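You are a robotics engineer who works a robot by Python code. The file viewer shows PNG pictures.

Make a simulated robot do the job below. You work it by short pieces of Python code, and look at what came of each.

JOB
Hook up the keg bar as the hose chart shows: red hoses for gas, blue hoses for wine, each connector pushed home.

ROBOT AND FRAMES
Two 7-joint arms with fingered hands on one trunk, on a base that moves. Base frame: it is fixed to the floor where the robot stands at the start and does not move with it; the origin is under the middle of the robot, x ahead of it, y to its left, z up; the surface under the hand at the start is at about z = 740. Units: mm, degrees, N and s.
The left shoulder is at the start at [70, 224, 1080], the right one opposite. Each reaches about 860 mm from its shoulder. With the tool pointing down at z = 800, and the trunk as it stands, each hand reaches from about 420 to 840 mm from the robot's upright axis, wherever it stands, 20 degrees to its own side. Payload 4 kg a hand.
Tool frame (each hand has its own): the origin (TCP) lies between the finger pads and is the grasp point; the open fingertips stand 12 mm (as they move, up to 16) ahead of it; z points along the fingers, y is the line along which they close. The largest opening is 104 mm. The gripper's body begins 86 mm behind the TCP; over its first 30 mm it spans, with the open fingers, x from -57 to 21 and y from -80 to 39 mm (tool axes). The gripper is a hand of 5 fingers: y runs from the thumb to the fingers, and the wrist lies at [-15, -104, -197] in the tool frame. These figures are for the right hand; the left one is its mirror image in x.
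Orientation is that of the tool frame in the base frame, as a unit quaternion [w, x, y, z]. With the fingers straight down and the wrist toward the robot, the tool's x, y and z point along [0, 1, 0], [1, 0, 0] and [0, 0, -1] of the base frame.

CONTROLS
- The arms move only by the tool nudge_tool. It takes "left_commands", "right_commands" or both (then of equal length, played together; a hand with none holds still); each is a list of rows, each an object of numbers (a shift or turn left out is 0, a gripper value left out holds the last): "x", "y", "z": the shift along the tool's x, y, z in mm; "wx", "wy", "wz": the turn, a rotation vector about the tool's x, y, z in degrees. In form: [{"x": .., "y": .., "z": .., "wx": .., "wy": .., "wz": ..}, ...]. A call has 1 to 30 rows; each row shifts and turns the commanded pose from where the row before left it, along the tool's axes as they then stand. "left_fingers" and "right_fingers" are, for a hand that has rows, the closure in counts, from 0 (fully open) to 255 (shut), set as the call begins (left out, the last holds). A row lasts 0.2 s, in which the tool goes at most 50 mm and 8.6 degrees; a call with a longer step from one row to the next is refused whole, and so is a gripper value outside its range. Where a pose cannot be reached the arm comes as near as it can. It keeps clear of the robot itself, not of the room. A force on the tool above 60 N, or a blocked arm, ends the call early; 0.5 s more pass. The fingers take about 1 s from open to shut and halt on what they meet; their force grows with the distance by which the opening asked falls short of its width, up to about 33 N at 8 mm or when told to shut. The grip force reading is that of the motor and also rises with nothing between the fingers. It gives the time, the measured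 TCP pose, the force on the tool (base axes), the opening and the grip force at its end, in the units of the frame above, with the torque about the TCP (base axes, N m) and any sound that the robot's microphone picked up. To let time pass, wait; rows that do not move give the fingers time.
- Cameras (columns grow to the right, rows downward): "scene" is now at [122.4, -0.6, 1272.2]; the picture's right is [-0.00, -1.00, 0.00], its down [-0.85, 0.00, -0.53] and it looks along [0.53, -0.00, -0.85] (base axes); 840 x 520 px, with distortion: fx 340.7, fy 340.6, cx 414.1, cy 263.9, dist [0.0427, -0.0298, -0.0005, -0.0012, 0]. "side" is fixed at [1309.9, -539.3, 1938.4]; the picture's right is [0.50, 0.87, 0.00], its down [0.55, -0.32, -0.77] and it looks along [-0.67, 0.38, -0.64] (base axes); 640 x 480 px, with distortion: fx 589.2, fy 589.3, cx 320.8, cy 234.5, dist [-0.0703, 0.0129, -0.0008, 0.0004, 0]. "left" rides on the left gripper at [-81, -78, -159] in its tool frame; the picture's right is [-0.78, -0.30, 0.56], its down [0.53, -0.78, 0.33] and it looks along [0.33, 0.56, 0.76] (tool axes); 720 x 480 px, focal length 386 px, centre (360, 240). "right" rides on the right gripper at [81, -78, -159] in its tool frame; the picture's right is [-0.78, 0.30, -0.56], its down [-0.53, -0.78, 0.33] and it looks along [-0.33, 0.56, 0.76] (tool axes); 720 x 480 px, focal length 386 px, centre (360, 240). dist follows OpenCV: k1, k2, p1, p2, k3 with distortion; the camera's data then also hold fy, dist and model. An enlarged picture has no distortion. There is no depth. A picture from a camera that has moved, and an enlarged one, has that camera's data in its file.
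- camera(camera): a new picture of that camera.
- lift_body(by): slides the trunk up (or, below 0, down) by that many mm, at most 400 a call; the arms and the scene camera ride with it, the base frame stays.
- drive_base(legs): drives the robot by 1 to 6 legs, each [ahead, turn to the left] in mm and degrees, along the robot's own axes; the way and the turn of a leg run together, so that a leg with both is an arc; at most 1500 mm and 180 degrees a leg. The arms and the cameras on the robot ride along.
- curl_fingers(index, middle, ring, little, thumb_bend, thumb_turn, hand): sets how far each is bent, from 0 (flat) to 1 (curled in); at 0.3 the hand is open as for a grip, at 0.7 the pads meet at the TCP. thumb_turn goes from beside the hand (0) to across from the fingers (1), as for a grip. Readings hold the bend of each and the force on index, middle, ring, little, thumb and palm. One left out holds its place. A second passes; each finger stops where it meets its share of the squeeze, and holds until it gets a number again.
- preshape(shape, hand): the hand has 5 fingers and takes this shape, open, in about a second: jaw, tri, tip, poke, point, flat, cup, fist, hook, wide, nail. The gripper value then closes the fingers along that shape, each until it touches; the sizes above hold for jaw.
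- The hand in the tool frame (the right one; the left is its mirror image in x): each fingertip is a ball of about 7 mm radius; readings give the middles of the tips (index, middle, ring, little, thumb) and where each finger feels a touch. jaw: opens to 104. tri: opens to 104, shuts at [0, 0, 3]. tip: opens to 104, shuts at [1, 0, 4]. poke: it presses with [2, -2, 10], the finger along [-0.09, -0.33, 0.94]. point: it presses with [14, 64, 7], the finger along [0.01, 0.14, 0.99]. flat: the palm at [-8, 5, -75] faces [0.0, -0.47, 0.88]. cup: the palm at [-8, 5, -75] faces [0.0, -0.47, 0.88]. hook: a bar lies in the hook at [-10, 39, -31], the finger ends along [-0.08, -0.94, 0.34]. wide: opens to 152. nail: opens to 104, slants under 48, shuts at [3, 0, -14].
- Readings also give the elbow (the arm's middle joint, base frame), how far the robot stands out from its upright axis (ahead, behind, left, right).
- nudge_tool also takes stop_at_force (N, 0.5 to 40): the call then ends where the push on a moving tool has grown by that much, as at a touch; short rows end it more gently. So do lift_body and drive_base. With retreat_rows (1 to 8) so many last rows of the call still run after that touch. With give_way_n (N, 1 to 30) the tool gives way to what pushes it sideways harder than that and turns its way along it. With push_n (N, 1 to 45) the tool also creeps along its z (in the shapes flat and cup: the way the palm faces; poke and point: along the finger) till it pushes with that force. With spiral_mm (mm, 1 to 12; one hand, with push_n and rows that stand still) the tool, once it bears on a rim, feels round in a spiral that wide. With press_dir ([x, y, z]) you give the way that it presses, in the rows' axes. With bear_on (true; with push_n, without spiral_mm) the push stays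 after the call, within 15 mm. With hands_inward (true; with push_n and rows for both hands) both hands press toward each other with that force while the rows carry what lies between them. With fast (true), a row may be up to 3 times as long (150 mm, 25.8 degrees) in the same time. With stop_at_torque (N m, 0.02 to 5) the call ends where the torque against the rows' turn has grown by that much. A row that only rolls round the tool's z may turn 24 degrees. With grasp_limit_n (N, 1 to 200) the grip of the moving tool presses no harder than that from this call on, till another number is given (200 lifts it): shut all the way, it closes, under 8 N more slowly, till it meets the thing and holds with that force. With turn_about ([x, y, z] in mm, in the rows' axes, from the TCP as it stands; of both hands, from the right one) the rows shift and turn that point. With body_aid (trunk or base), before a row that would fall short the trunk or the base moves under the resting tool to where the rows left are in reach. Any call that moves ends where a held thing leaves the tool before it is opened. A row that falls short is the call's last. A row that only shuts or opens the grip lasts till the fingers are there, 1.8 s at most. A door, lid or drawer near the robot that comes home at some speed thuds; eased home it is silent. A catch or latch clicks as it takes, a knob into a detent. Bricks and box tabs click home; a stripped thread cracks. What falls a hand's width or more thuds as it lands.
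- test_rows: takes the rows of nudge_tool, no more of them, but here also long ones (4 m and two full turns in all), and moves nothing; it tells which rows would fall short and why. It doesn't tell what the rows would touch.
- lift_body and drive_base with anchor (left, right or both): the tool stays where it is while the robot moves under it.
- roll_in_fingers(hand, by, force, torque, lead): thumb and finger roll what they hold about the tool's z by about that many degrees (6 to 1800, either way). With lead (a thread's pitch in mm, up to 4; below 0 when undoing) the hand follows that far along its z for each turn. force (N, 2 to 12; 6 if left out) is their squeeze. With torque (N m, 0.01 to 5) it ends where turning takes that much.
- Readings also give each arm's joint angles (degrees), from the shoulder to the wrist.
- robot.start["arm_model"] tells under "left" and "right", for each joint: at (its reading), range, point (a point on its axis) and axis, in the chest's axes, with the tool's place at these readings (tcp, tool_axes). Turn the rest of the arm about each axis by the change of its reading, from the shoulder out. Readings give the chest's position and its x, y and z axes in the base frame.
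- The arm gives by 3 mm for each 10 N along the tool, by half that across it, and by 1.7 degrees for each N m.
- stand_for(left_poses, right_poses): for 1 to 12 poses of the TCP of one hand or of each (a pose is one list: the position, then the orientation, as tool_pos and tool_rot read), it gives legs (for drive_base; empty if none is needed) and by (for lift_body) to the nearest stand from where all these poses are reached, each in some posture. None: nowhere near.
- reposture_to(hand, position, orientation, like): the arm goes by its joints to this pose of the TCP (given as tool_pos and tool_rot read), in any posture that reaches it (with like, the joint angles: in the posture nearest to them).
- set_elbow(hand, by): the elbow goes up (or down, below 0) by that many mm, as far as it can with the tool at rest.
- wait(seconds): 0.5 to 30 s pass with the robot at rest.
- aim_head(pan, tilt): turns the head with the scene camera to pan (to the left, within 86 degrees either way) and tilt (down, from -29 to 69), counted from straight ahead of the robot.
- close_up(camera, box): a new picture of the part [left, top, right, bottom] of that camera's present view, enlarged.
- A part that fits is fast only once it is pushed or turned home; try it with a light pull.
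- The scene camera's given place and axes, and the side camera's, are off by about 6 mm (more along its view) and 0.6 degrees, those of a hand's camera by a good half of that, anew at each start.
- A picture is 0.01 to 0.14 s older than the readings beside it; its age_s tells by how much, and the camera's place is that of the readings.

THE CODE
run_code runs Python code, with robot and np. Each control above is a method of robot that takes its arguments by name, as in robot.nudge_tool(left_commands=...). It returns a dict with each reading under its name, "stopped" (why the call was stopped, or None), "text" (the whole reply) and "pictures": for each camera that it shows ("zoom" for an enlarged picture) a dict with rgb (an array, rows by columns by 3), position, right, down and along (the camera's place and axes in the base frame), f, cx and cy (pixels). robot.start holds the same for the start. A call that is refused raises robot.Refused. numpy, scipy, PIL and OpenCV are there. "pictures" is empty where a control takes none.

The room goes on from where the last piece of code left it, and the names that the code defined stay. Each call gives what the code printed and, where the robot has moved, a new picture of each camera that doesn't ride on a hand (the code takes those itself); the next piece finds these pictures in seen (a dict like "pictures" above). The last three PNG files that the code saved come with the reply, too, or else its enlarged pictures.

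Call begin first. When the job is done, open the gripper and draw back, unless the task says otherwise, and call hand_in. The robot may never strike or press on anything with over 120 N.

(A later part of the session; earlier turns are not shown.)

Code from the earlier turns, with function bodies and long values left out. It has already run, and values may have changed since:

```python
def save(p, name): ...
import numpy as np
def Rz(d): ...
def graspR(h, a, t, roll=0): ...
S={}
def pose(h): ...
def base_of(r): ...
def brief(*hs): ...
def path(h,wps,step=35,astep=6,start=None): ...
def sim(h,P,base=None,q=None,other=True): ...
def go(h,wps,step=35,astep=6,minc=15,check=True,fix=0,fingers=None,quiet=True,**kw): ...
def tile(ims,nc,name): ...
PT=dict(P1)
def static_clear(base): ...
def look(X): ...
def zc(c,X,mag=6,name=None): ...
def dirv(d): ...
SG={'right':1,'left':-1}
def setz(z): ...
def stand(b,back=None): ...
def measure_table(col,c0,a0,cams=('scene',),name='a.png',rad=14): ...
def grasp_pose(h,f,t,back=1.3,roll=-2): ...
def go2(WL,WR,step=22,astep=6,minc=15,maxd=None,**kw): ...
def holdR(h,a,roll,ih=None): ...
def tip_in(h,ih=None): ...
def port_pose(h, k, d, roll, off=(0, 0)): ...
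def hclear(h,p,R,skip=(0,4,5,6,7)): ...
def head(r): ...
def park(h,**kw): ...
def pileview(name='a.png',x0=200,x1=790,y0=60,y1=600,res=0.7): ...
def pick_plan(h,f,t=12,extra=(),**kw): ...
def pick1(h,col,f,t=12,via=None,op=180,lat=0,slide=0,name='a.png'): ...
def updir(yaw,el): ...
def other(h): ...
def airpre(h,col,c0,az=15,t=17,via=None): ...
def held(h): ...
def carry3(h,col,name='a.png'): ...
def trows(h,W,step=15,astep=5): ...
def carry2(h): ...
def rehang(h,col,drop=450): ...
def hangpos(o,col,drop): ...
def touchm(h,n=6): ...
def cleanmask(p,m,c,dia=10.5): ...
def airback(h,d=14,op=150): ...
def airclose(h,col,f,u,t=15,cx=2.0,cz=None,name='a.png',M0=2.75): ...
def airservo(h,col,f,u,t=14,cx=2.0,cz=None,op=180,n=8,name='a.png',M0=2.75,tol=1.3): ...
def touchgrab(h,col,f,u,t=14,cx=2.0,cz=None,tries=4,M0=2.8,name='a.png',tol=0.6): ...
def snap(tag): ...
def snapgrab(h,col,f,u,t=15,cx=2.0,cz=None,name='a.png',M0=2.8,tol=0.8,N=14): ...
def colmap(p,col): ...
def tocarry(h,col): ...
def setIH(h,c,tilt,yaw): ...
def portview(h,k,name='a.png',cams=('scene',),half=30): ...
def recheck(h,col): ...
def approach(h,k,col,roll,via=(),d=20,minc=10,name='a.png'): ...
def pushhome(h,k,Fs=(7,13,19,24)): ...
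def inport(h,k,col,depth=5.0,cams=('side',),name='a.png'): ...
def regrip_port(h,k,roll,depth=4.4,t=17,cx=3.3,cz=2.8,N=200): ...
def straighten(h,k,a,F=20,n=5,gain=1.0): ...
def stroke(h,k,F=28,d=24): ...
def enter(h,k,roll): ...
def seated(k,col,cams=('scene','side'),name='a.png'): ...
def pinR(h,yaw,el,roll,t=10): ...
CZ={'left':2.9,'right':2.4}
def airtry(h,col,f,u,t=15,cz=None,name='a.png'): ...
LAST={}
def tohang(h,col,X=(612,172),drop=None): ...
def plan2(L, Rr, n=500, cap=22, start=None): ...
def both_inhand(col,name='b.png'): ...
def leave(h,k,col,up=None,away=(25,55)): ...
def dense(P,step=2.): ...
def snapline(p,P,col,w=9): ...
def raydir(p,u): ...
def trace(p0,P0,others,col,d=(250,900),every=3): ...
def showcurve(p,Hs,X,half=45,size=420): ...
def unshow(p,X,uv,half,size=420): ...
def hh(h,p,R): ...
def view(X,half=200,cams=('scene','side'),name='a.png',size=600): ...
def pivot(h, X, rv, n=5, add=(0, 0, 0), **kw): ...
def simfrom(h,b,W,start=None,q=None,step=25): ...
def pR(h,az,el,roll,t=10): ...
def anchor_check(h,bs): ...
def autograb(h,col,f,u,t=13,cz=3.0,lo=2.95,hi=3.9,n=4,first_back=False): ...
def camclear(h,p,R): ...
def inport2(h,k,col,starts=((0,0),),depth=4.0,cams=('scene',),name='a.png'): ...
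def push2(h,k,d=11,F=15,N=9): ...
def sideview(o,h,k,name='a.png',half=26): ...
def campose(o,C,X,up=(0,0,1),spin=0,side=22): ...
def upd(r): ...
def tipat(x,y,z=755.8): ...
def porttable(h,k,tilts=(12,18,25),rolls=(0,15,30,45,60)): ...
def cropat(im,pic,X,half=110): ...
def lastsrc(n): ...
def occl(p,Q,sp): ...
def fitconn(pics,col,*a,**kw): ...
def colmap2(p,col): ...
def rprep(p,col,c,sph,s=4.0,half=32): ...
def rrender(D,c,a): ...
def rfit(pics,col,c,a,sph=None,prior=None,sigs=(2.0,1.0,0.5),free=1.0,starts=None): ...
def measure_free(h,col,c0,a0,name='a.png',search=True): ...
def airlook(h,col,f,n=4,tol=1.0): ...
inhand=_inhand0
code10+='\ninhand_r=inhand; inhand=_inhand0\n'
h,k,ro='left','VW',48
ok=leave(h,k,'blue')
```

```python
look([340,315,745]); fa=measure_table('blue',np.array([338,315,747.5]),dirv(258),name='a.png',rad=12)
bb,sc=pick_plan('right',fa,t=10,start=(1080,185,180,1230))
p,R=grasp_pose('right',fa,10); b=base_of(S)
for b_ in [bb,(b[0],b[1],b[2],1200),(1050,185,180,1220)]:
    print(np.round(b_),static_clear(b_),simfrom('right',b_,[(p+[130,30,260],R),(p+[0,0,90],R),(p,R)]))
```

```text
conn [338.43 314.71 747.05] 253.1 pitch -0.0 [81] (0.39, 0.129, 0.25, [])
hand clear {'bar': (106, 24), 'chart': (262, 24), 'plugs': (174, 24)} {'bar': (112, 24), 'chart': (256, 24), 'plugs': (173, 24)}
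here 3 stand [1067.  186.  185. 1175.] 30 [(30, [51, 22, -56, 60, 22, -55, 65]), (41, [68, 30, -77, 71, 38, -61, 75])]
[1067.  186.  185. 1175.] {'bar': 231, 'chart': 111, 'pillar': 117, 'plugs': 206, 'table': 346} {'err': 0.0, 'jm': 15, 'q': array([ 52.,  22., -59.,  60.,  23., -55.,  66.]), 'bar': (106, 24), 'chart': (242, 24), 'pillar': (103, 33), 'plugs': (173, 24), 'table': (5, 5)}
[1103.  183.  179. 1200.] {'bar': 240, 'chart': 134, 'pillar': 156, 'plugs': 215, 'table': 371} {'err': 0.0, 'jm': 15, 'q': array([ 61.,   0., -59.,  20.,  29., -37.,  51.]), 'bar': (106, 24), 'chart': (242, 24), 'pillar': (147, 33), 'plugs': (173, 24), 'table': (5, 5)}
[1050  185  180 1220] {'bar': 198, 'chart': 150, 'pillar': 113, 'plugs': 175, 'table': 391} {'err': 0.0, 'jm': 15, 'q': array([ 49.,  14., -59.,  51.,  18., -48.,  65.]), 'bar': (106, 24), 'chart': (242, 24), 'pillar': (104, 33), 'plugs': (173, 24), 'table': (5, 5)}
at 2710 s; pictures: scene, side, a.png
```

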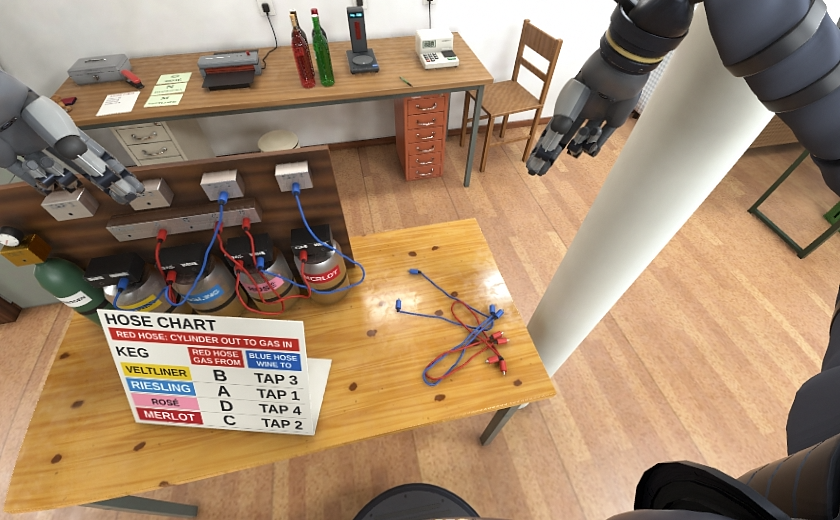

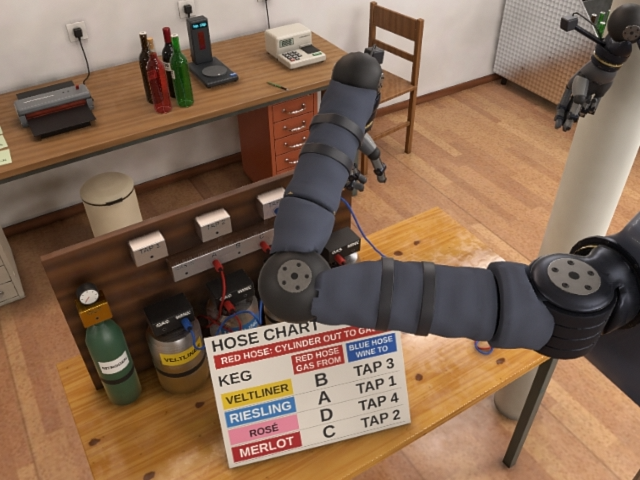

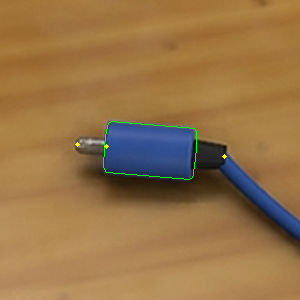

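```python
h='right'
upd(robot.drive_base(legs=[[55,0]])); print(S['robot x, y, heading']); b=base_of(S); print(static_clear((b[0],b[1],b[2],1190))); setz(1190)
look([340,315,745]); fa=measure_table('blue',fa['c'],fa['a'],name=None,rad=12); p,R=grasp_pose(h,fa,10)
ok=pick1(h,'blue',fa,t=10,via=[(p+[130,30,260],R),(p+[0,0,90],R)]); print(ok); touchm(h,3)
```

```text
[1044.4, 184.7, 178.6]
{'bar': 173, 'chart': 122, 'pillar': 106, 'plugs': 149, 'table': 361}
conn [338.61 314.69 747.05] 253.8 pitch 0.0 [81] (0.3, 0.106, 0.14, [])
conn [339.19 313.95 747.05] 253.1 pitch -0.0 [46] (0.13, 0.125, 0.26, [])
down z 753.2 [1.1, 1.3, 3.7] [0.0, 0.5, 0.0, 0.0, 3.3, 0.0]
   gap 12.7 F [6.2, 10.5, 0.0, 0.1, 14.2, 0.0] d [[-0.4, -4.0, 1.6], [-1.6, -4.4, 1.7], [-0.4, 4.5, 2.0]] touch [[8.0, 8.4, 4.7], [-9.4, 7.7, 5.1], [-0.3, -6.9, 4.1]]
   gap 12.2 F [5.8, 7.4, 0.1, 0.0, 13.1, 0.0] d [[-0.6, -4.8, 2.3], [-0.2, -3.8, 1.1], [-0.3, 4.4, 2.1]] touch [[7.8, 7.6, 5.4], [-8.3, 8.1, 4.9], [-0.2, -7.0, 4.2]]
True
   touch z [5.3 4.6 3.8] M 4.56 dz [1.8 0.8 1.2] dx [ 0.  -0.  -0.5] x [ 8.  -8.1 -0.2] y [ 8.   7.7 -7.7] gap 11.0 F [5.5, 6.9, 12.5]
at 2728 s; pictures: scene, side, a.png
```

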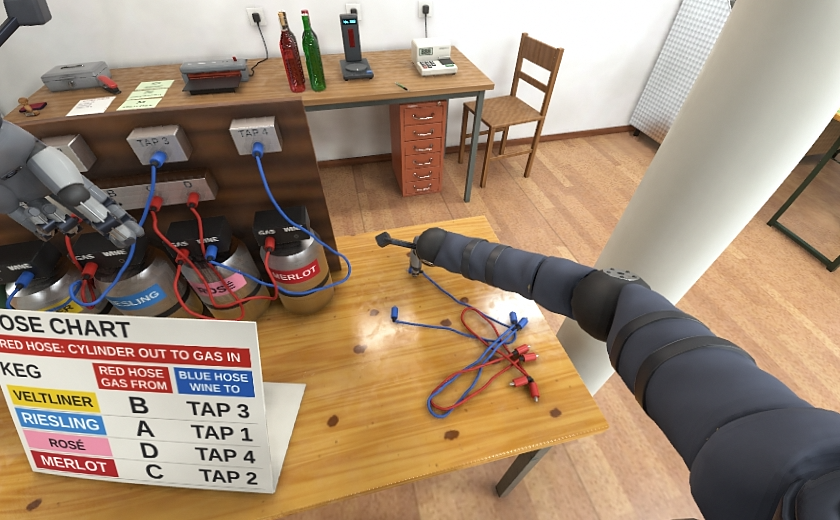

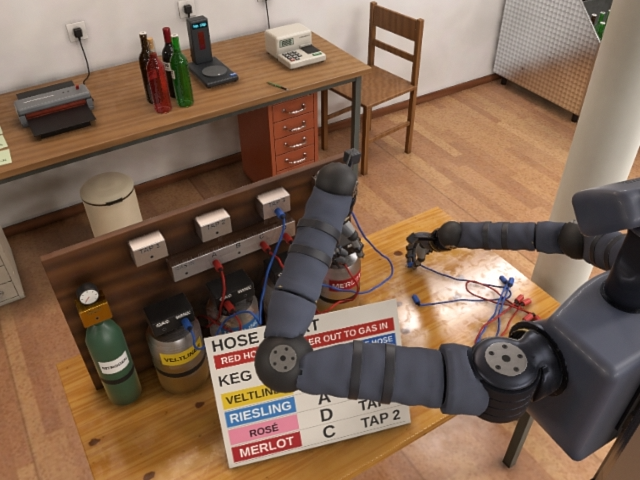

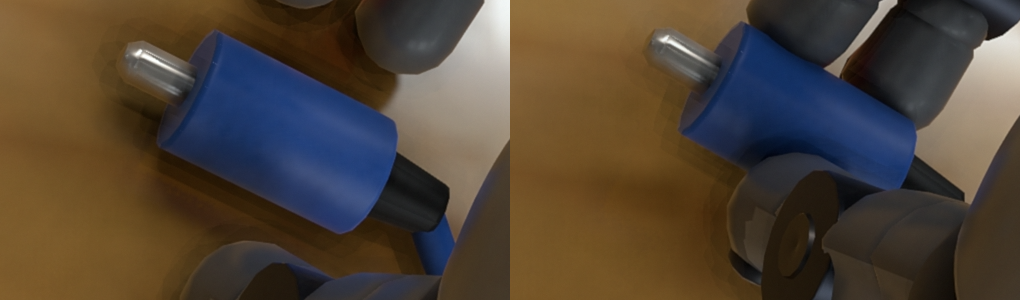

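```python
W=[(np.array([275,295,790.]),pR(h,240,8,5)),(np.array([265,300,900.]),pR(h,232,25,10)),(np.array([275,305,980.]),pR(h,232,35,10))]
print(sim(h,path(h,W,15,5)))
r=go(h,W,step=8,astep=3,minc=10,stop_at_force=2.5); brief(h); touchm(h,2); look([450,380,800])
view([470,380,780],half=190)
```

```text
{'err': 0.0, 'jm': 20, 'q': array([ 61.,  20., -45.,  66.,  38., -57.,  81.]), 'bar': (73, 24), 'chart': (271, 24), 'pillar': (149, 33), 'plugs': (173, 24), 'table': (17, 5), 'other': (330, 26)}
t 2739.0 stopped None base [1047.   185.5  178.8 1189.7]
  right [275.4, 305.4, 981.2] [-0.304, -0.423, 0.819, -0.243] F [0.2, 0.5, 0.0] gap 11.0 grip 16.3 q [69.0, 25.0, -62.0, 66.0, 47.0, -51.0, 89.0]
   touch z [5.2 3.6 3.9] M 4.22 dz [1.4 0.8 0.5] dx [ 1.  -0.1 -0.7] x [ 9.6 -9.5  0.1] y [ 8.1  7.  -7.6] gap 10.9 F [5.9, 7.2, 13.0]
at 2741 s; pictures: scene, side, a.png
```

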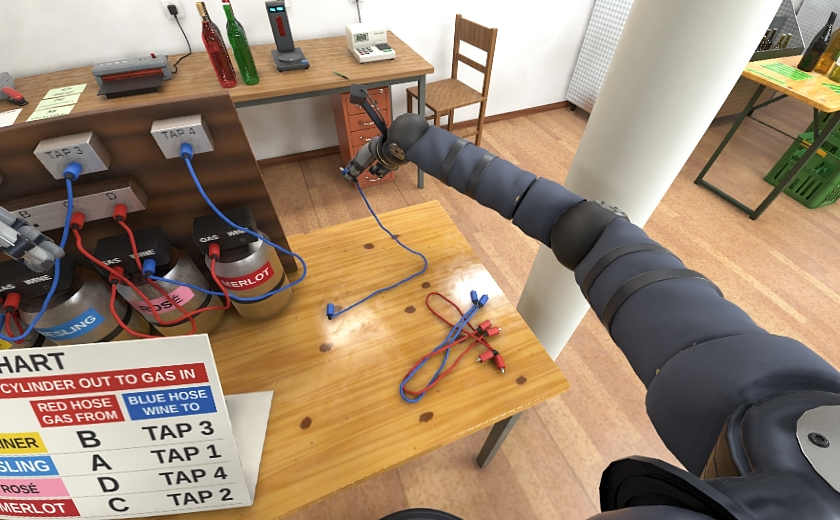

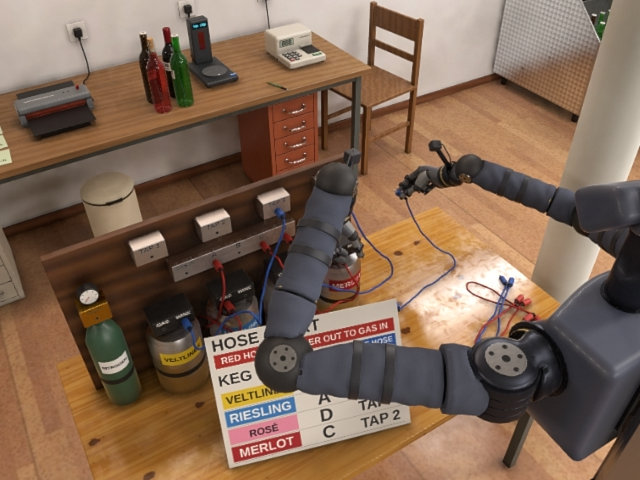

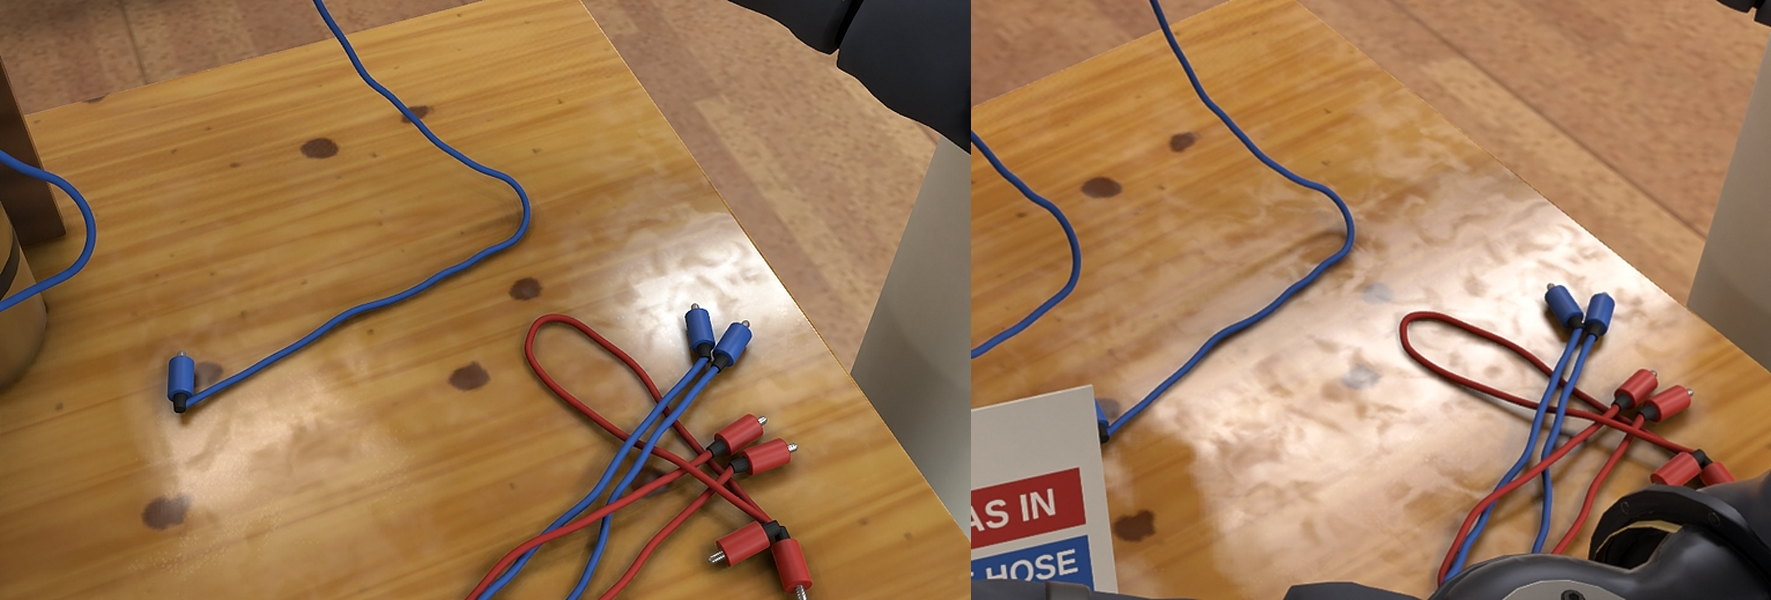

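```python
r=upd(robot.lift_body(by=float(1435-S['chest position'][2]),stop_at_force=4)); print(head(r)); touchm(h,1)
go('left',[park('left',dz=-140,lat=260)],minc=20)
r=go(h,[(np.array([370,290,1380.]),pR(h,245,42,10)),(np.array([500,250,1540.]),pR(h,258,42,10))],step=14,astep=4,minc=25)
r=upd(robot.drive_base(legs=[[0,-12.7],[-84,0]],anchor='right')); print(head(r),r['stopped'],S['robot x, y, heading'])
hd=base_of(S)[2]%360
r=go('right',[(np.array([600,180,1590.]),graspR('right',updir(hd+90,42),10,SG['right']*10))],step=14,astep=4,minc=25); brief(h); touchm(h,2); upd(robot.wait(seconds=2))
c0=hangpos('right','blue',575); print(c0)
```

```text
[]
   touch z [4.9 4.  4.1] M 4.33 dz [1.1 1.2 1.1] dx [-0.1  0.9  0.5] x [ 8.4 -8.5  0.4] y [ 6.3  7.2 -8.1] gap 10.9 F [5.9, 7.1, 12.9]
[] None [1130.7, 165.3, 166.2]
t 2771.5 stopped None base [1127.5  164.6  166.1 1436.5]
  right [598.8, 179.8, 1588.3] [-0.293, -0.571, 0.69, -0.336] F [0.4, -0.4, -0.4] gap 11.0 grip 16.1 q [100.0, 14.0, -52.0, 87.0, 80.0, -78.0, 90.0]
   touch z [3.8 5.  3.8] M 4.22 dz [0.5 2.  1. ] dx [-0.4  0.8  0.1] x [ 7.8 -7.6 -0.6] y [ 6.9  6.3 -7.9] gap 11.0 F [5.4, 7.1, 12.8]
guess [ 605.66  208.9  1013.4 ] blobs [array([ 619.,  174., 1013.]), array([ 707.,   29., 1013.]), array([ 663.,  414., 1013.]), array([ 675.,  425., 1013.])]
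[ 619.21  173.65 1013.4 ]
at 2776 s; pictures: scene, side, 4134_zoom.png
```

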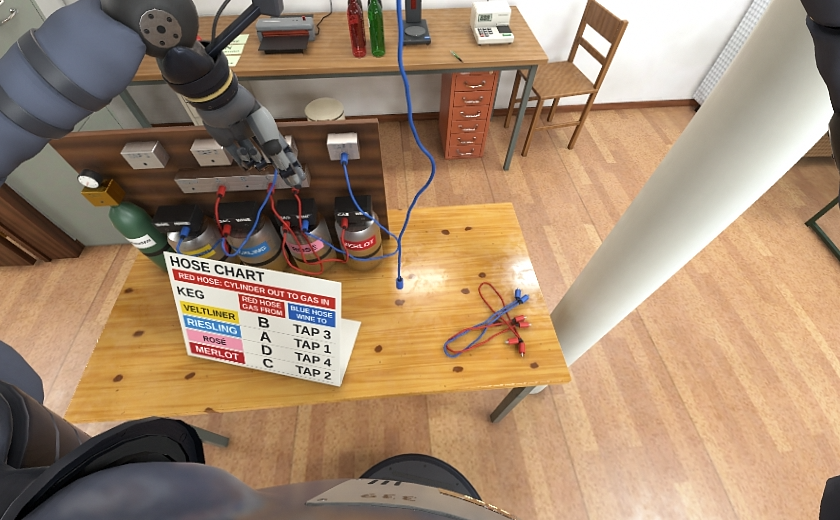

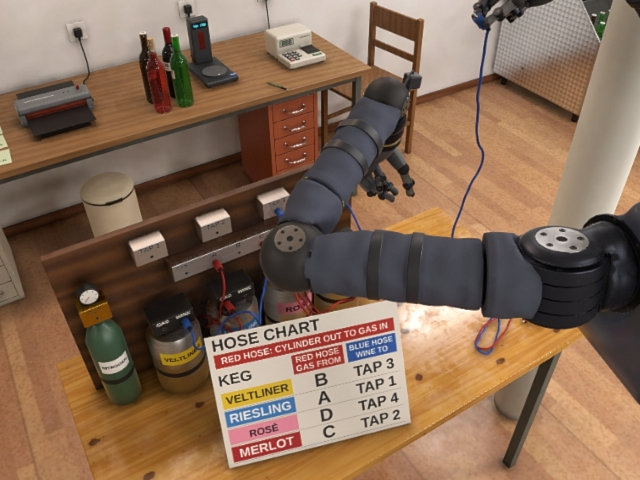

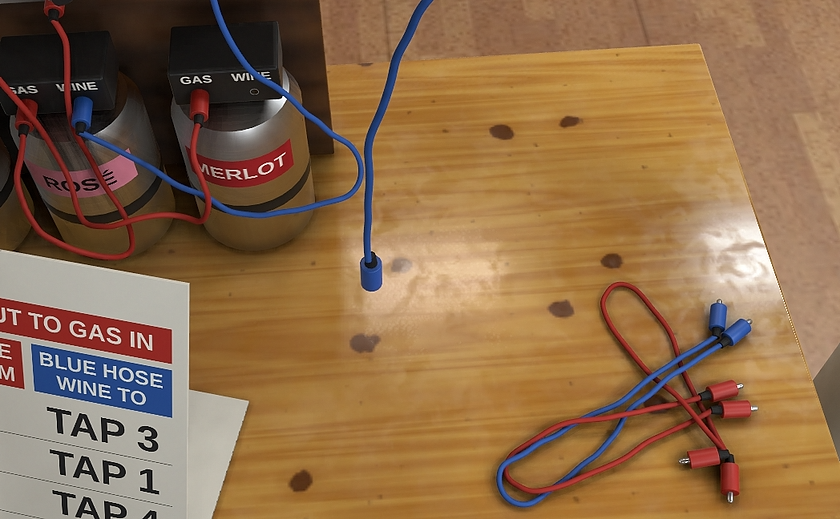

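```python
porttable('right','RiW',tilts=(4,10,16,22),rolls=(20,30,40,50,60)); porttable('left','T1',tilts=(4,16),rolls=(20,35,50))
u,f=airpre('left','blue',c0); tile(f['ims'],2,'c.png')
ok=autograb('left','blue',f,u,t=12,cz=3.6,n=3); print(ok); touchm('right',2)
```

```text
right RiW tilt 4 r20 cam-24 chart82/59 plug23 | r30 cam-21 chart84/61 plug29 | r40 cam11 chart86/64 plug23 | r50 cam-20 chart88/66 plug10 | r60 cam-27 chart91/69 plug-23
right RiW tilt 10 r20 cam-10 chart75/54 plug23 | r30 cam-8 chart77/56 plug29 | r40 cam12 chart78/56 plug24 | r50 cam-11 chart79/57 plug8 | r60 cam-26 chart81/58 plug-26
right RiW tilt 16 r20 cam10 chart64/44 plug22 | r30 cam10 chart66/45 plug28 | r40 cam22 chart67/45 plug24 | r50 cam8 chart69/46 plug10 | r60 cam-22 chart70/47 plug-22
right RiW tilt 22 r20 cam29 chart54/33 plug21 | r30 cam29 chart56/34 plug27 | r40 cam38 chart57/35 plug25 | r50 cam18 chart58/36 plug13 | r60 cam-5 chart61/38 plug-5
left T1 tilt 4 r20 cam77 chart175/162 plug141 | r35 cam73 chart171/158 plug151 | r50 cam64 chart165/152 plug152
left T1 tilt 16 r20 cam81 chart162/149 plug140 | r35 cam79 chart158/145 plug149 | r50 cam72 chart153/139 plug145
settled after 2
free [ 614.54  191.06 1006.24] [-0.  0. -1.] [100, 97] (6.7, 0.1, 0, [-0.4])
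free [ 614.98  190.95 1007.02] [ 0. -0. -1.] [100, 86] (10.9, 0.1, 0, [-0.4])
free [ 614.97  190.94 1007.04] [ 0. -0. -1.] [100, 85] (10.5, 0.1, 0, [-0.5])
   touch z [4.9 2.8 3.9] M 3.88 dz [ 0.8 -1.   0.2] dx [-0.4  0.3 -0.9] x [-8.2  9.2 -0.2] y [ 6.3  6.1 -8.8] gap 11.1 F [5.8, 6.4, 12.7]
   touch z [5.7 2.9 4.2] M 4.27 dz [ 1.8 -0.9  0.7] dx [ 0.8  0.5 -0.2] x [-8.1  9.4  0.5] y [ 5.9  6.1 -9.5] gap 9.1 F [5.8, 6.4, 12.5]
try 0 cz 3.6 M 4.27
free [ 607.13  179.94 1006.72] [ 0.09  0.11 -0.99] [79, 88] (96.5, 0.1, 0, [1.0])
free [ 607.07  180.05 1006.84] [ 0.12  0.13 -0.98] [72, 86] (104.4, 0.1, 0, [1.3])
free [ 607.04  180.31 1006.75] [ 0.11  0.09 -0.99] [75, 87] (88.0, 0.1, 0, [1.0])
free [ 607.38  179.87 1006.69] [ 0.03  0.05 -1.  ] [76, 91] (56.5, 0.1, 0, [0.2])
no fit
False
   touch z [5.  5.4 4.2] M 4.88 dz [0.6 1.7 1.6] dx [-0.6  0.1 -0.8] x [ 8.8 -9.  -0.3] y [ 7.2  7.  -7.7] gap 10.1 F [5.9, 6.7, 12.3]
at 2826 s; pictures: scene, side, c.png, a.png, b.png
```

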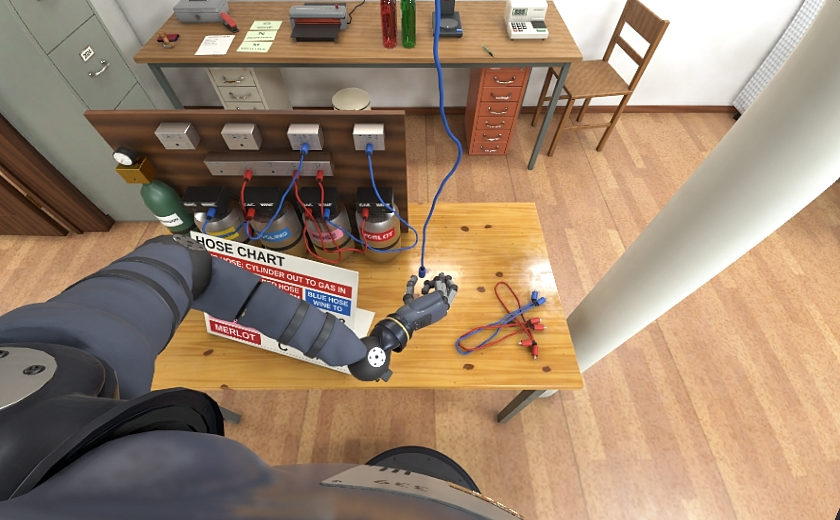

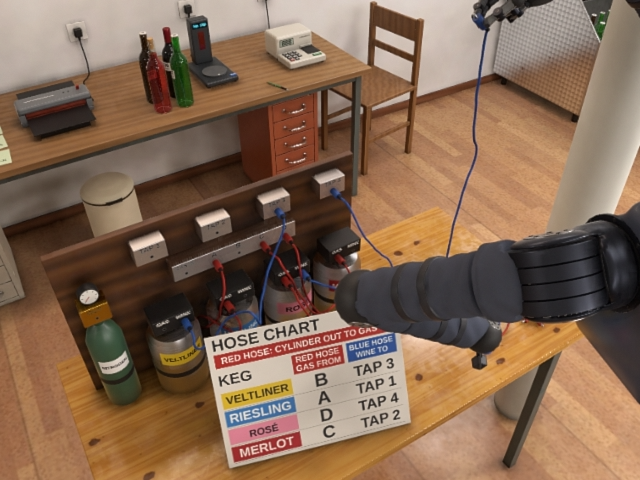

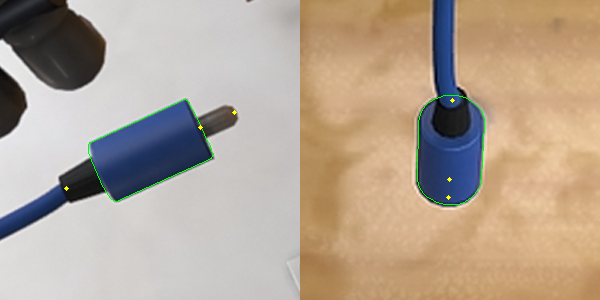

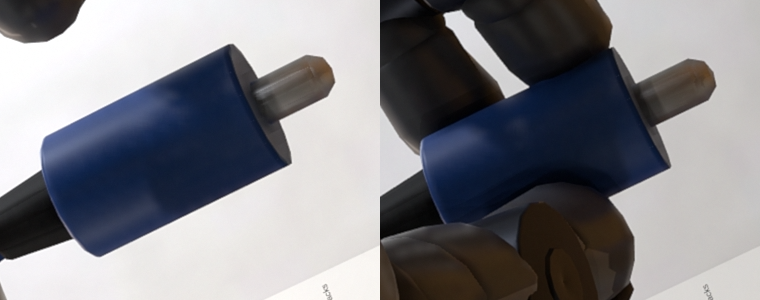

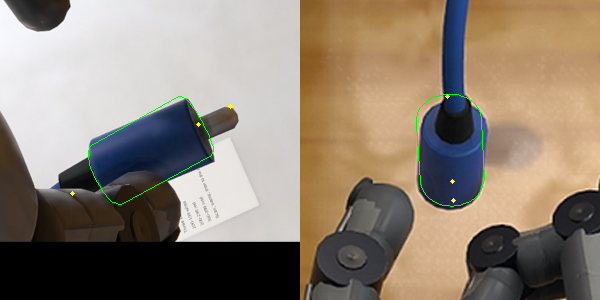

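```python
patch='''
def autograb(h,col,f,u,t=13,cz=3.0,lo=2.95,hi=3.9,n=4,first_back=False):
    for i in range(n):
        if i or first_back:
            airback(h,22); upd(robot.wait(seconds=2.0)); f=measure_free(h,col,f['c'],f['a'],name=None,search=True)
        airtry(h,col,f,u,t=t,cz=cz); f=LAST['g']
        if not f['ok']: print('no fit'); return False
        M=touchm(h,5)
        if M is None: print('missed'); return False
        print('try',i,'cz',round(cz,2),'M',round(M,2))
        if lo<=M<=hi: CZ[h]=cz; return True
        cz+=np.clip((3.4-M)*0.6,-0.8,0.8)
        if not held(other(h)): return False
    return False
'''
exec(patch); code10+=patch
g=LAST['g']; g=dict(g,a=np.array([0,0,-1.]))
ok=autograb('left','blue',g,u,t=12,cz=3.0,n=2,first_back=True); print(ok); touchm('right',2)
```

```text
free [ 607.89  179.78 1006.53] [-0.05 -0.02 -1.  ] [64, 96] (4.9, 0.1, 0, [-0.5])
free [ 608.11  179.57 1007.57] [-0.06 -0.03 -1.  ] [100, 97] (10.4, 0.1, 0, [-0.7])
free [ 608.12  179.55 1007.62] [-0.07 -0.03 -1.  ] [100, 96] (10.7, 0.1, 0, [-0.8])
   touch z [4.3 1.  3. ] M 2.77 dz [ 0.3 -3.3  0.1] dx [-0.3  0.2  0.1] x [-9.   7.9 -0.1] y [ 4.9  5.1 -9.9] gap 8.4 F [7.2, 5.7, 13.6]
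   touch z [4.3 0.7 2.8] M 2.61 dz [ 0.3 -3.6 -0.1] dx [-0.6  0.1  0.3] x [-9.4  7.8 -0.1] y [  4.8   5.2 -10. ] gap 8.6 F [7.5, 5.5, 13.4]
try 0 cz 3.0 M 2.61
free [ 606.36  179.1  1007.09] [-0.05 -0.03 -1.  ] [99, 96] (10.0, 0.1, 0, [-0.1])
free [ 606.4   179.03 1007.09] [-0.06 -0.03 -1.  ] [100, 95] (9.3, 0.1, 0, [-0.2])
free [ 606.42  179.   1007.08] [-0.06 -0.03 -1.  ] [100, 96] (9.7, 0.1, 0, [-0.2])
   touch z [3.7 1.9 2.5] M 2.67 dz [-0.3 -2.  -0.8] dx [-0.3 -1.3 -0.8] x [-9.   8.  -0.4] y [ 8.   6.6 -7.2] gap 9.8 F [6.4, 6.4, 13.6]
   touch z [4.1 2.2 2.2] M 2.83 dz [ 0.1 -1.7 -1.1] dx [ 0.1 -1.3 -0.2] x [-8.6  8.   0.2] y [ 7.9  7.1 -6.8] gap 9.8 F [6.5, 6.4, 13.7]
try 1 cz 3.48 M 2.83
False
   touch z [5.1 4.  3.5] M 4.22 dz [2.1 0.8 0.9] dx [ 0.5 -0.2 -0.5] x [ 9.4 -9.  -0.2] y [ 7.   6.8 -7.5] gap 11.0 F [5.7, 6.4, 11.9]
at 2866 s; pictures: scene, side, b.png, a.png
```

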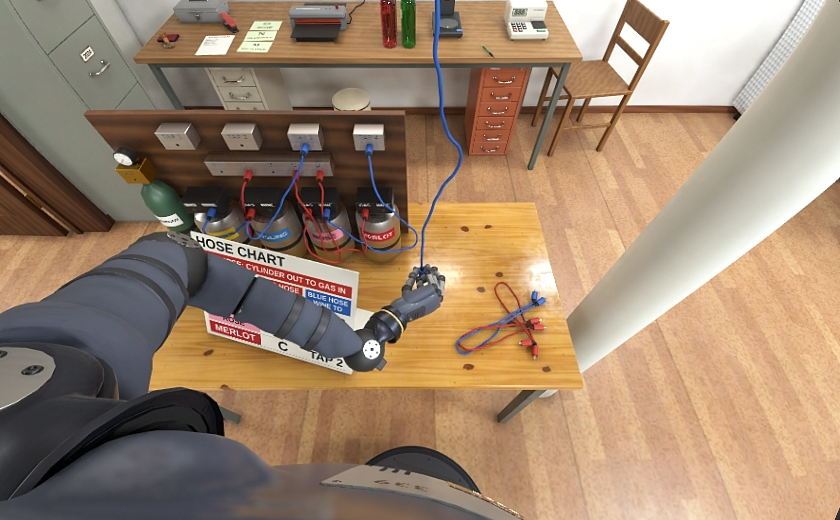

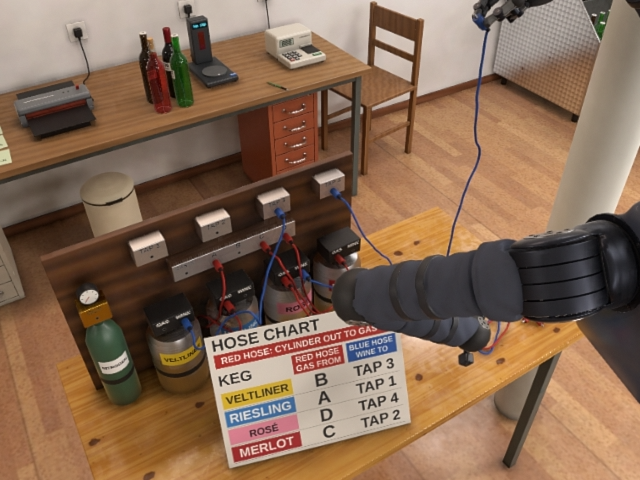

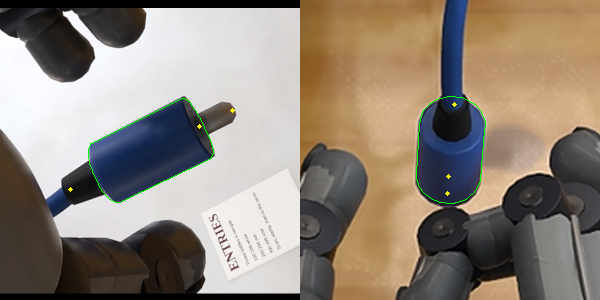

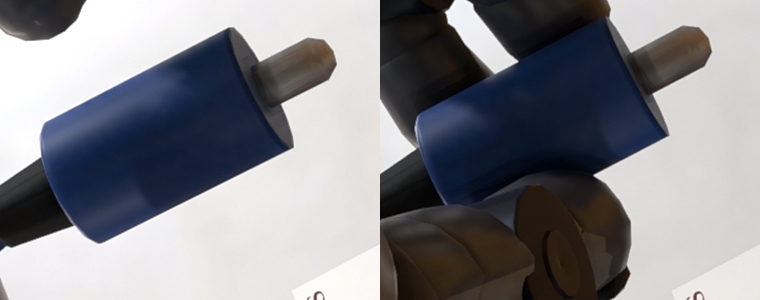

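```python
ok=tocarry('left','blue'); print(ok)
```

```text
touch z [3.8 2.2 1.8] M 2.62 dz [-0.6 -1.8 -0.9] dx [-0.5 -1.7 -0. ] x [-7.8  7.6  0.4] y [ 7.5  6.7 -7.8] gap 9.2 F [6.2, 6.3, 13.0]
   touch z [5.4 4.  4.2] M 4.57 dz [2.  0.9 1.6] dx [ 0.7  0.5 -1.1] x [ 7.9 -9.1 -0.8] y [ 7.   7.3 -7.4] gap 10.3 F [6.0, 6.3, 12.3]
   touch z [4.4 2.  3. ] M 3.13 dz [-0.1 -1.9  0.3] dx [-0.6 -0.9 -0.2] x [-8.   8.4  0.2] y [ 7.9  7.  -8. ] gap 9.2 F [6.5, 6.1, 12.8]
   touch z [5.2 4.6 3.6] M 4.47 dz [1.8 1.4 1.7] dx [ 0.8  0.  -1.8] x [ 8.  -9.6 -1.5] y [ 6.8  7.2 -7.3] gap 11.4 F [5.9, 6.7, 12.1]
   gap 8.9 F [6.8, 6.2, 0.0, 0.0, 13.1, 0.0] d [[-0.1, -3.9, -0.1], [-0.9, -3.4, -2.3], [-0.9, 5.3, 0.6]] touch [[-7.4, 8.1, 4.3], [6.8, 6.6, 1.5], [-0.5, -8.1, 3.3]]
   gap 11.4 F [5.9, 6.6, 0.1, 0.0, 12.0, 0.1] d [[1.1, -3.8, 1.9], [1.1, -5.2, 1.5], [-0.9, 5.5, 2.4]] touch [[8.3, 7.4, 5.3], [-8.5, 6.8, 4.6], [-0.6, -6.9, 4.3]]
left c [-1.86  1.4   4.68] tilt 18.6 yaw 1.6 tip [-22.66   2.02  11.66] [21, 8] (0.22, 0.092, 0.73, [4.2])
right c [ 1.6  -0.07  7.14] tilt 8.8 yaw 1.1 tip [23.29  0.35 10.51] [22, 26] (0.21, 0.077, 0.09, [-1.0])
True
at 2888 s; pictures: scene, side, a.png
```

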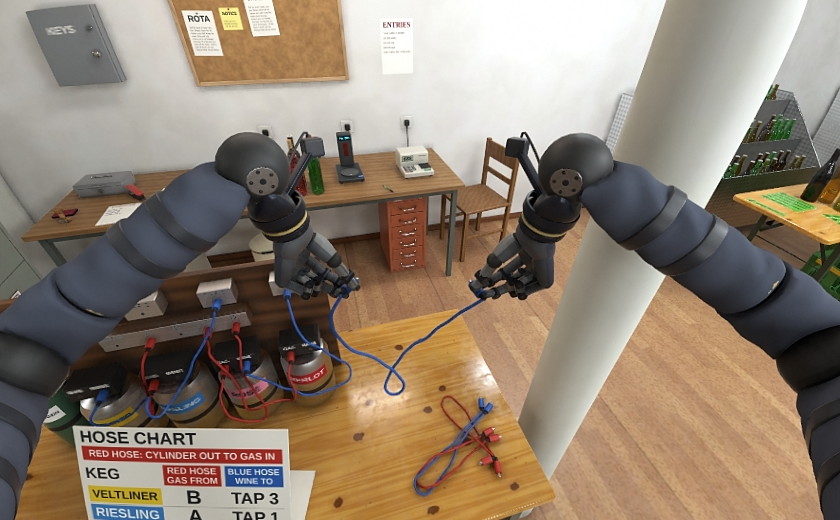

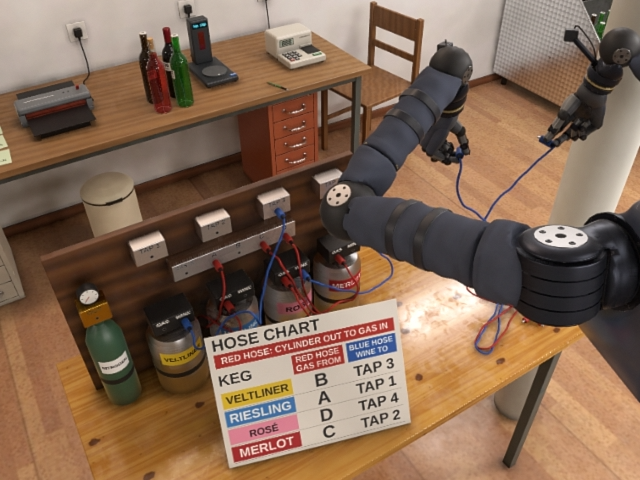

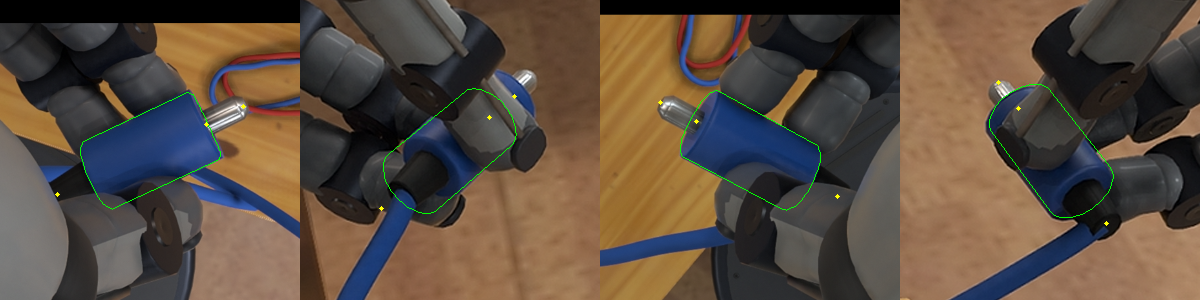

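```python
setIH('left',[-1.8,0.5,2.5],17,1); both_inhand('blue')
bb=plan2(('T1',35),('RiW',40)); stand(bb); touchm('left',2); touchm('right',2)
look(PT['RiW']+[30,0,30]); X=PT['RiW']+[40,20,30]; pa=zc('scene',X,mag=3); pb=zc('side',X,mag=4); save(pa,'a.png'); save(pb,'c.png')
```

```text
touch z [4.  2.  2.9] M 2.97 dz [ 0.2 -1.8  0.2] dx [-0.4 -0.2 -0.2] x [-8.1  7.5  0.2] y [ 7.6  6.  -8. ] gap 8.8 F [6.9, 6.8, 13.8]
left c [-2.85  0.4   2.87] tilt 7.4 yaw -4.9 tip [-24.53  -1.46   5.69] [33, 8] (0.18, 0.073, 0.29, [2.9])
   touch z [5.3 4.4 4. ] M 4.55 dz [1.9 1.3 2.1] dx [ 0.8  0.2 -1.5] x [ 8.  -9.4 -1.2] y [ 7.2  6.9 -6.9] gap 11.3 F [5.5, 6.3, 11.4]
right c [ 1.52 -0.21  7.11] tilt 9.4 yaw 1.5 tip [23.16  0.36 10.71] [23, 27] (0.21, 0.074, 0.19, [-0.8])
stand [1020. -313.  182. 1400.] [(24, [83, 13, -88, 55, 80, -86, 140]), (24, [79, 19, -83, 69, 76, -90, 148]), (35, [52, 25, -66, 72, 52, -77, 137]), (32, [45, 28, -60, 83, 47, -81, 140])]
drive clear [(168, False), (117, True)] end 158
base [1017.7, -320.6, -177.6]
   touch z [4. 2. 3.] M 3.03 dz [ 0.6 -2.2  0.4] dx [ 0.5 -0.6  0.7] x [-8.6  8.2 -0.9] y [ 7.8  6.2 -7. ] gap 9.1 F [6.5, 6.0, 12.8]
   touch z [4.7 5.3 5.1] M 5.03 dz [1.4 2.8 1.9] dx [-0.2 -0.8  1.5] x [ 9.2 -9.   0.7] y [ 5.4  7.  -8.2] gap 8.6 F [6.6, 6.5, 13.0]
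at 2907 s; pictures: scene, side, b.png, a.png, c.png
```

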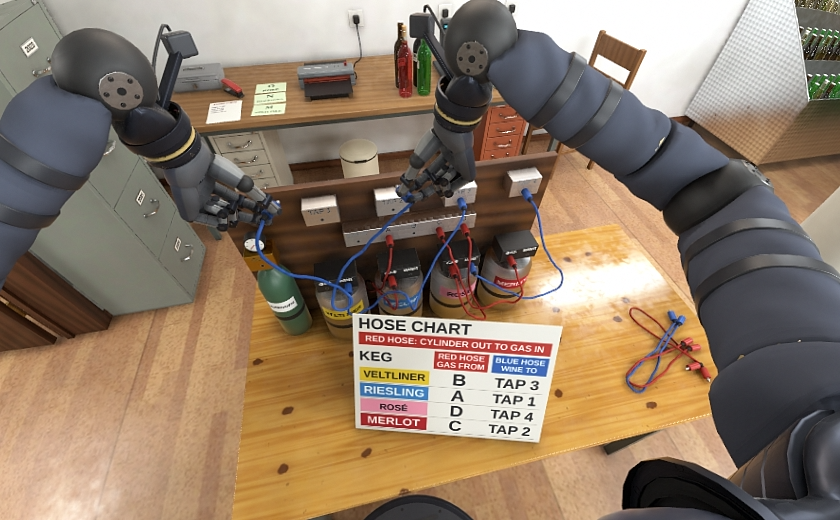

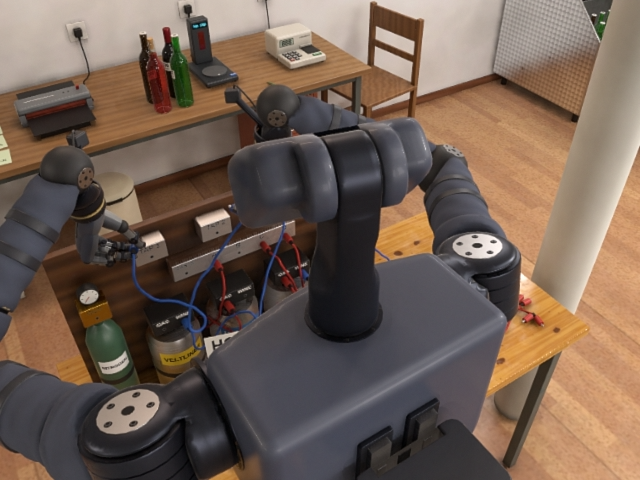

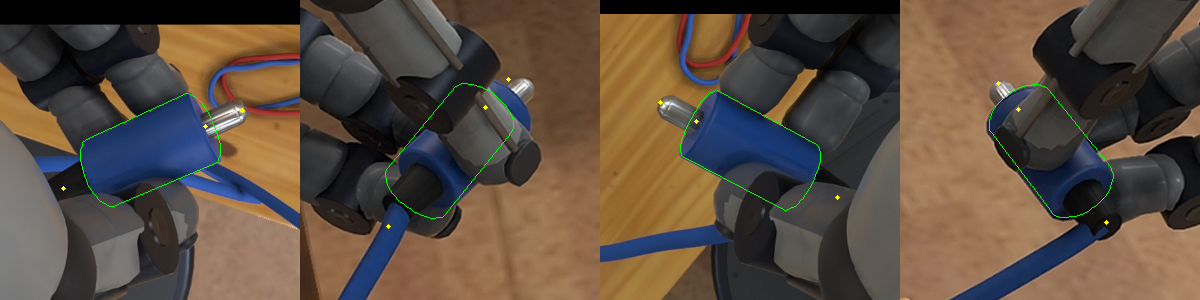

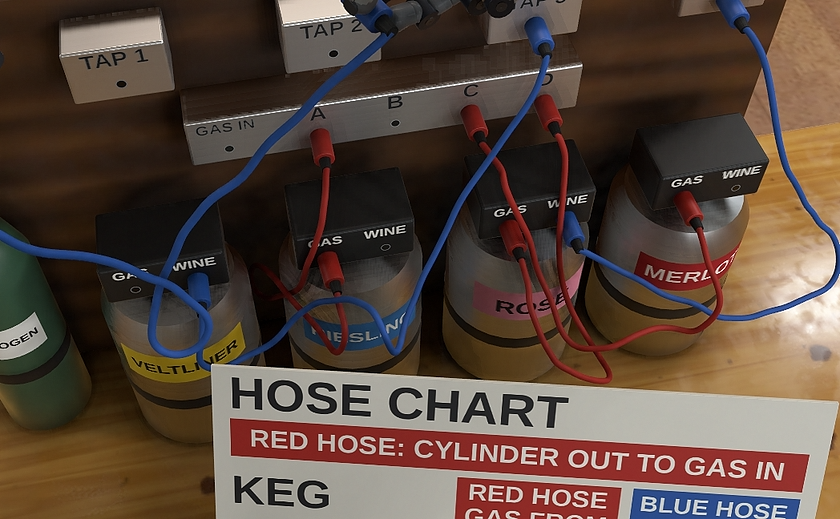

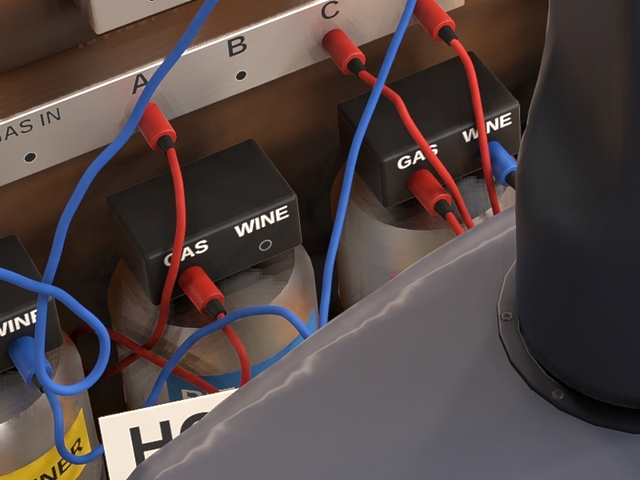

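```python
PA=[(547,60),(535,105),(490,160),(455,215),(430,275),(410,325),(395,353),(385,325),(365,302),(335,298),(305,312),(275,340)]
PB=[(430,-40),(412,0),(385,70),(355,150),(338,220),(328,280),(322,325),(316,350),(305,335),(285,313),(250,310),(200,335),(170,370),(152,405)]
T_=trace(pa,np.array(PA,float),[(pb,np.array(PB[1:],float))],'blue',d=(500,1100),every=8); print(T_.round(0))
M=touchm('right',4); look(pose('right')[0]); f=inhand('right','blue',M=M,name='a.png')
```

```text
[[ 120.   -6.  882.   24.]
 [ 368. -111. 1074.    0.]
 [ 384. -134. 1054.    0.]
 [ 400. -158. 1033.    0.]
 [ 413. -178. 1003.    0.]
 [ 423. -196.  966.    0.]
 [ 464. -219.  969.    0.]
 [ 501. -235.  978.    5.]
 [ 471. -249.  989.    0.]
 [ 433. -278.  954.    0.]
 [ 457. -311.  964.    0.]]
   touch z [5.2 4.9 4.3] M 4.77 dz [2.  1.7 1.2] dx [-0.5  0.2  0.2] x [ 9.5 -8.9  0.4] y [ 6.2  7.  -8. ] gap 8.9 F [7.6, 6.8, 13.7]
right c [ 2.8  -0.23  8.07] tilt 8.8 yaw 1.9 tip [24.48  0.5  11.42] [24, 24] (0.13, 0.045, 0.11, [-0.0])
at 2909 s; pictures: scene, side, a.png
```

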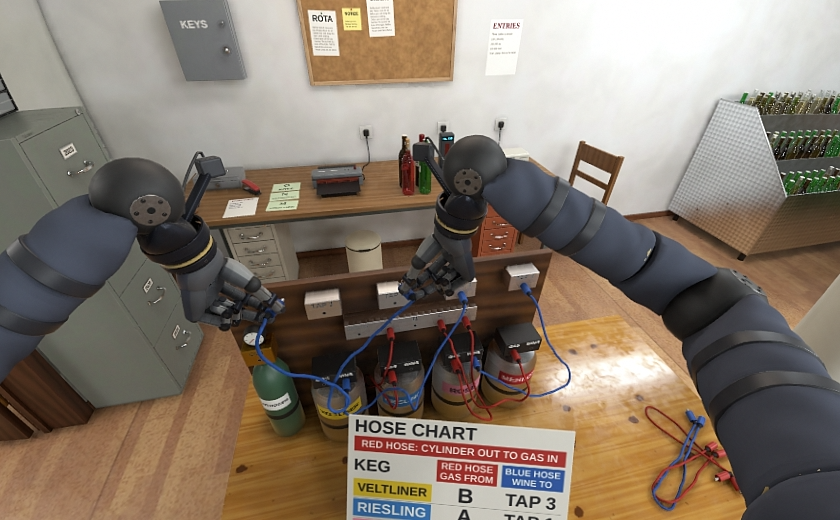

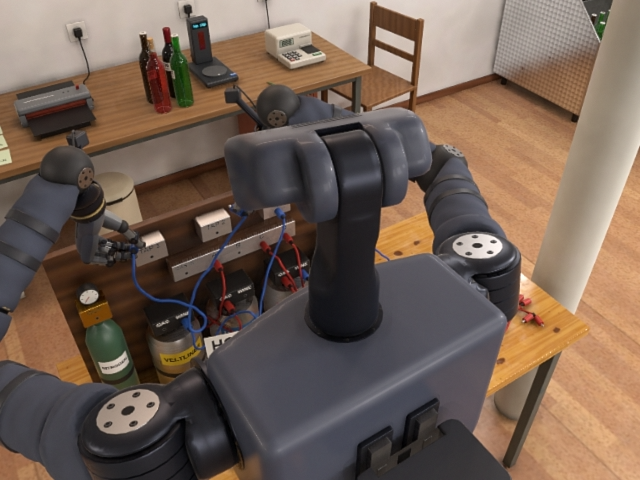

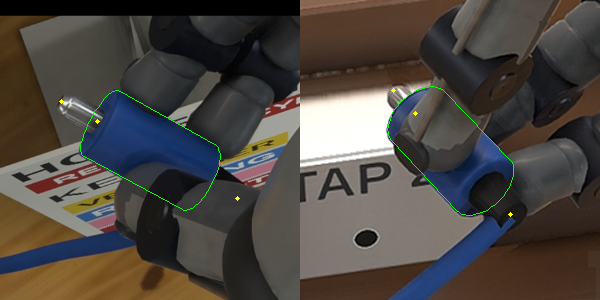

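```python
h,k='right','RiW'
for ro in (35,37,39,41,43): print(ro,camclear(h,*port_pose(h,k,-8.7,ro)),hclear(h,*port_pose(h,k,-8.7,ro))['plugs'])
ro=40
WR=[port_pose(h,k,30,ro,off=(-5,190)),port_pose(h,k,22,ro,off=(-8,90))]; WL=[(np.array([450,-440,1240.]),holdR('left',dirv(172),45)),(np.array([440,-450,1200.]),holdR('left',dirv(172),45))]
r=go2(WL,WR,step=12,minc=15); touchm('left',2); touchm('right',2); look(PT[k]); view(PT[k]+[40,-60,50],half=170)
```

```text
35 {'bar': 6, 'plugs': 64} (26, 8)
37 {'bar': 11, 'plugs': 57} (25, 8)
39 {'bar': 16, 'plugs': 50} (24, 8)
41 {'bar': 13, 'plugs': 43} (23, 14)
43 {'bar': 7, 'plugs': 36} (20, 14)
   touch z [3.7 2.  2.2] M 2.67 dz [-0.8 -2.2 -0.4] dx [-0.7 -0.2 -0.5] x [-7.8  8.6  0. ] y [ 8.1  6.1 -7. ] gap 9.2 F [6.3, 6.3, 12.7]
   touch z [5.1 4.2 4. ] M 4.45 dz [2.  0.4 1. ] dx [-1.6  1.  -1.2] x [ 8.8 -9.  -0.2] y [ 6.   7.2 -7.6] gap 8.8 F [6.9, 6.7, 13.4]
at 2916 s; pictures: scene, side, a.png
```

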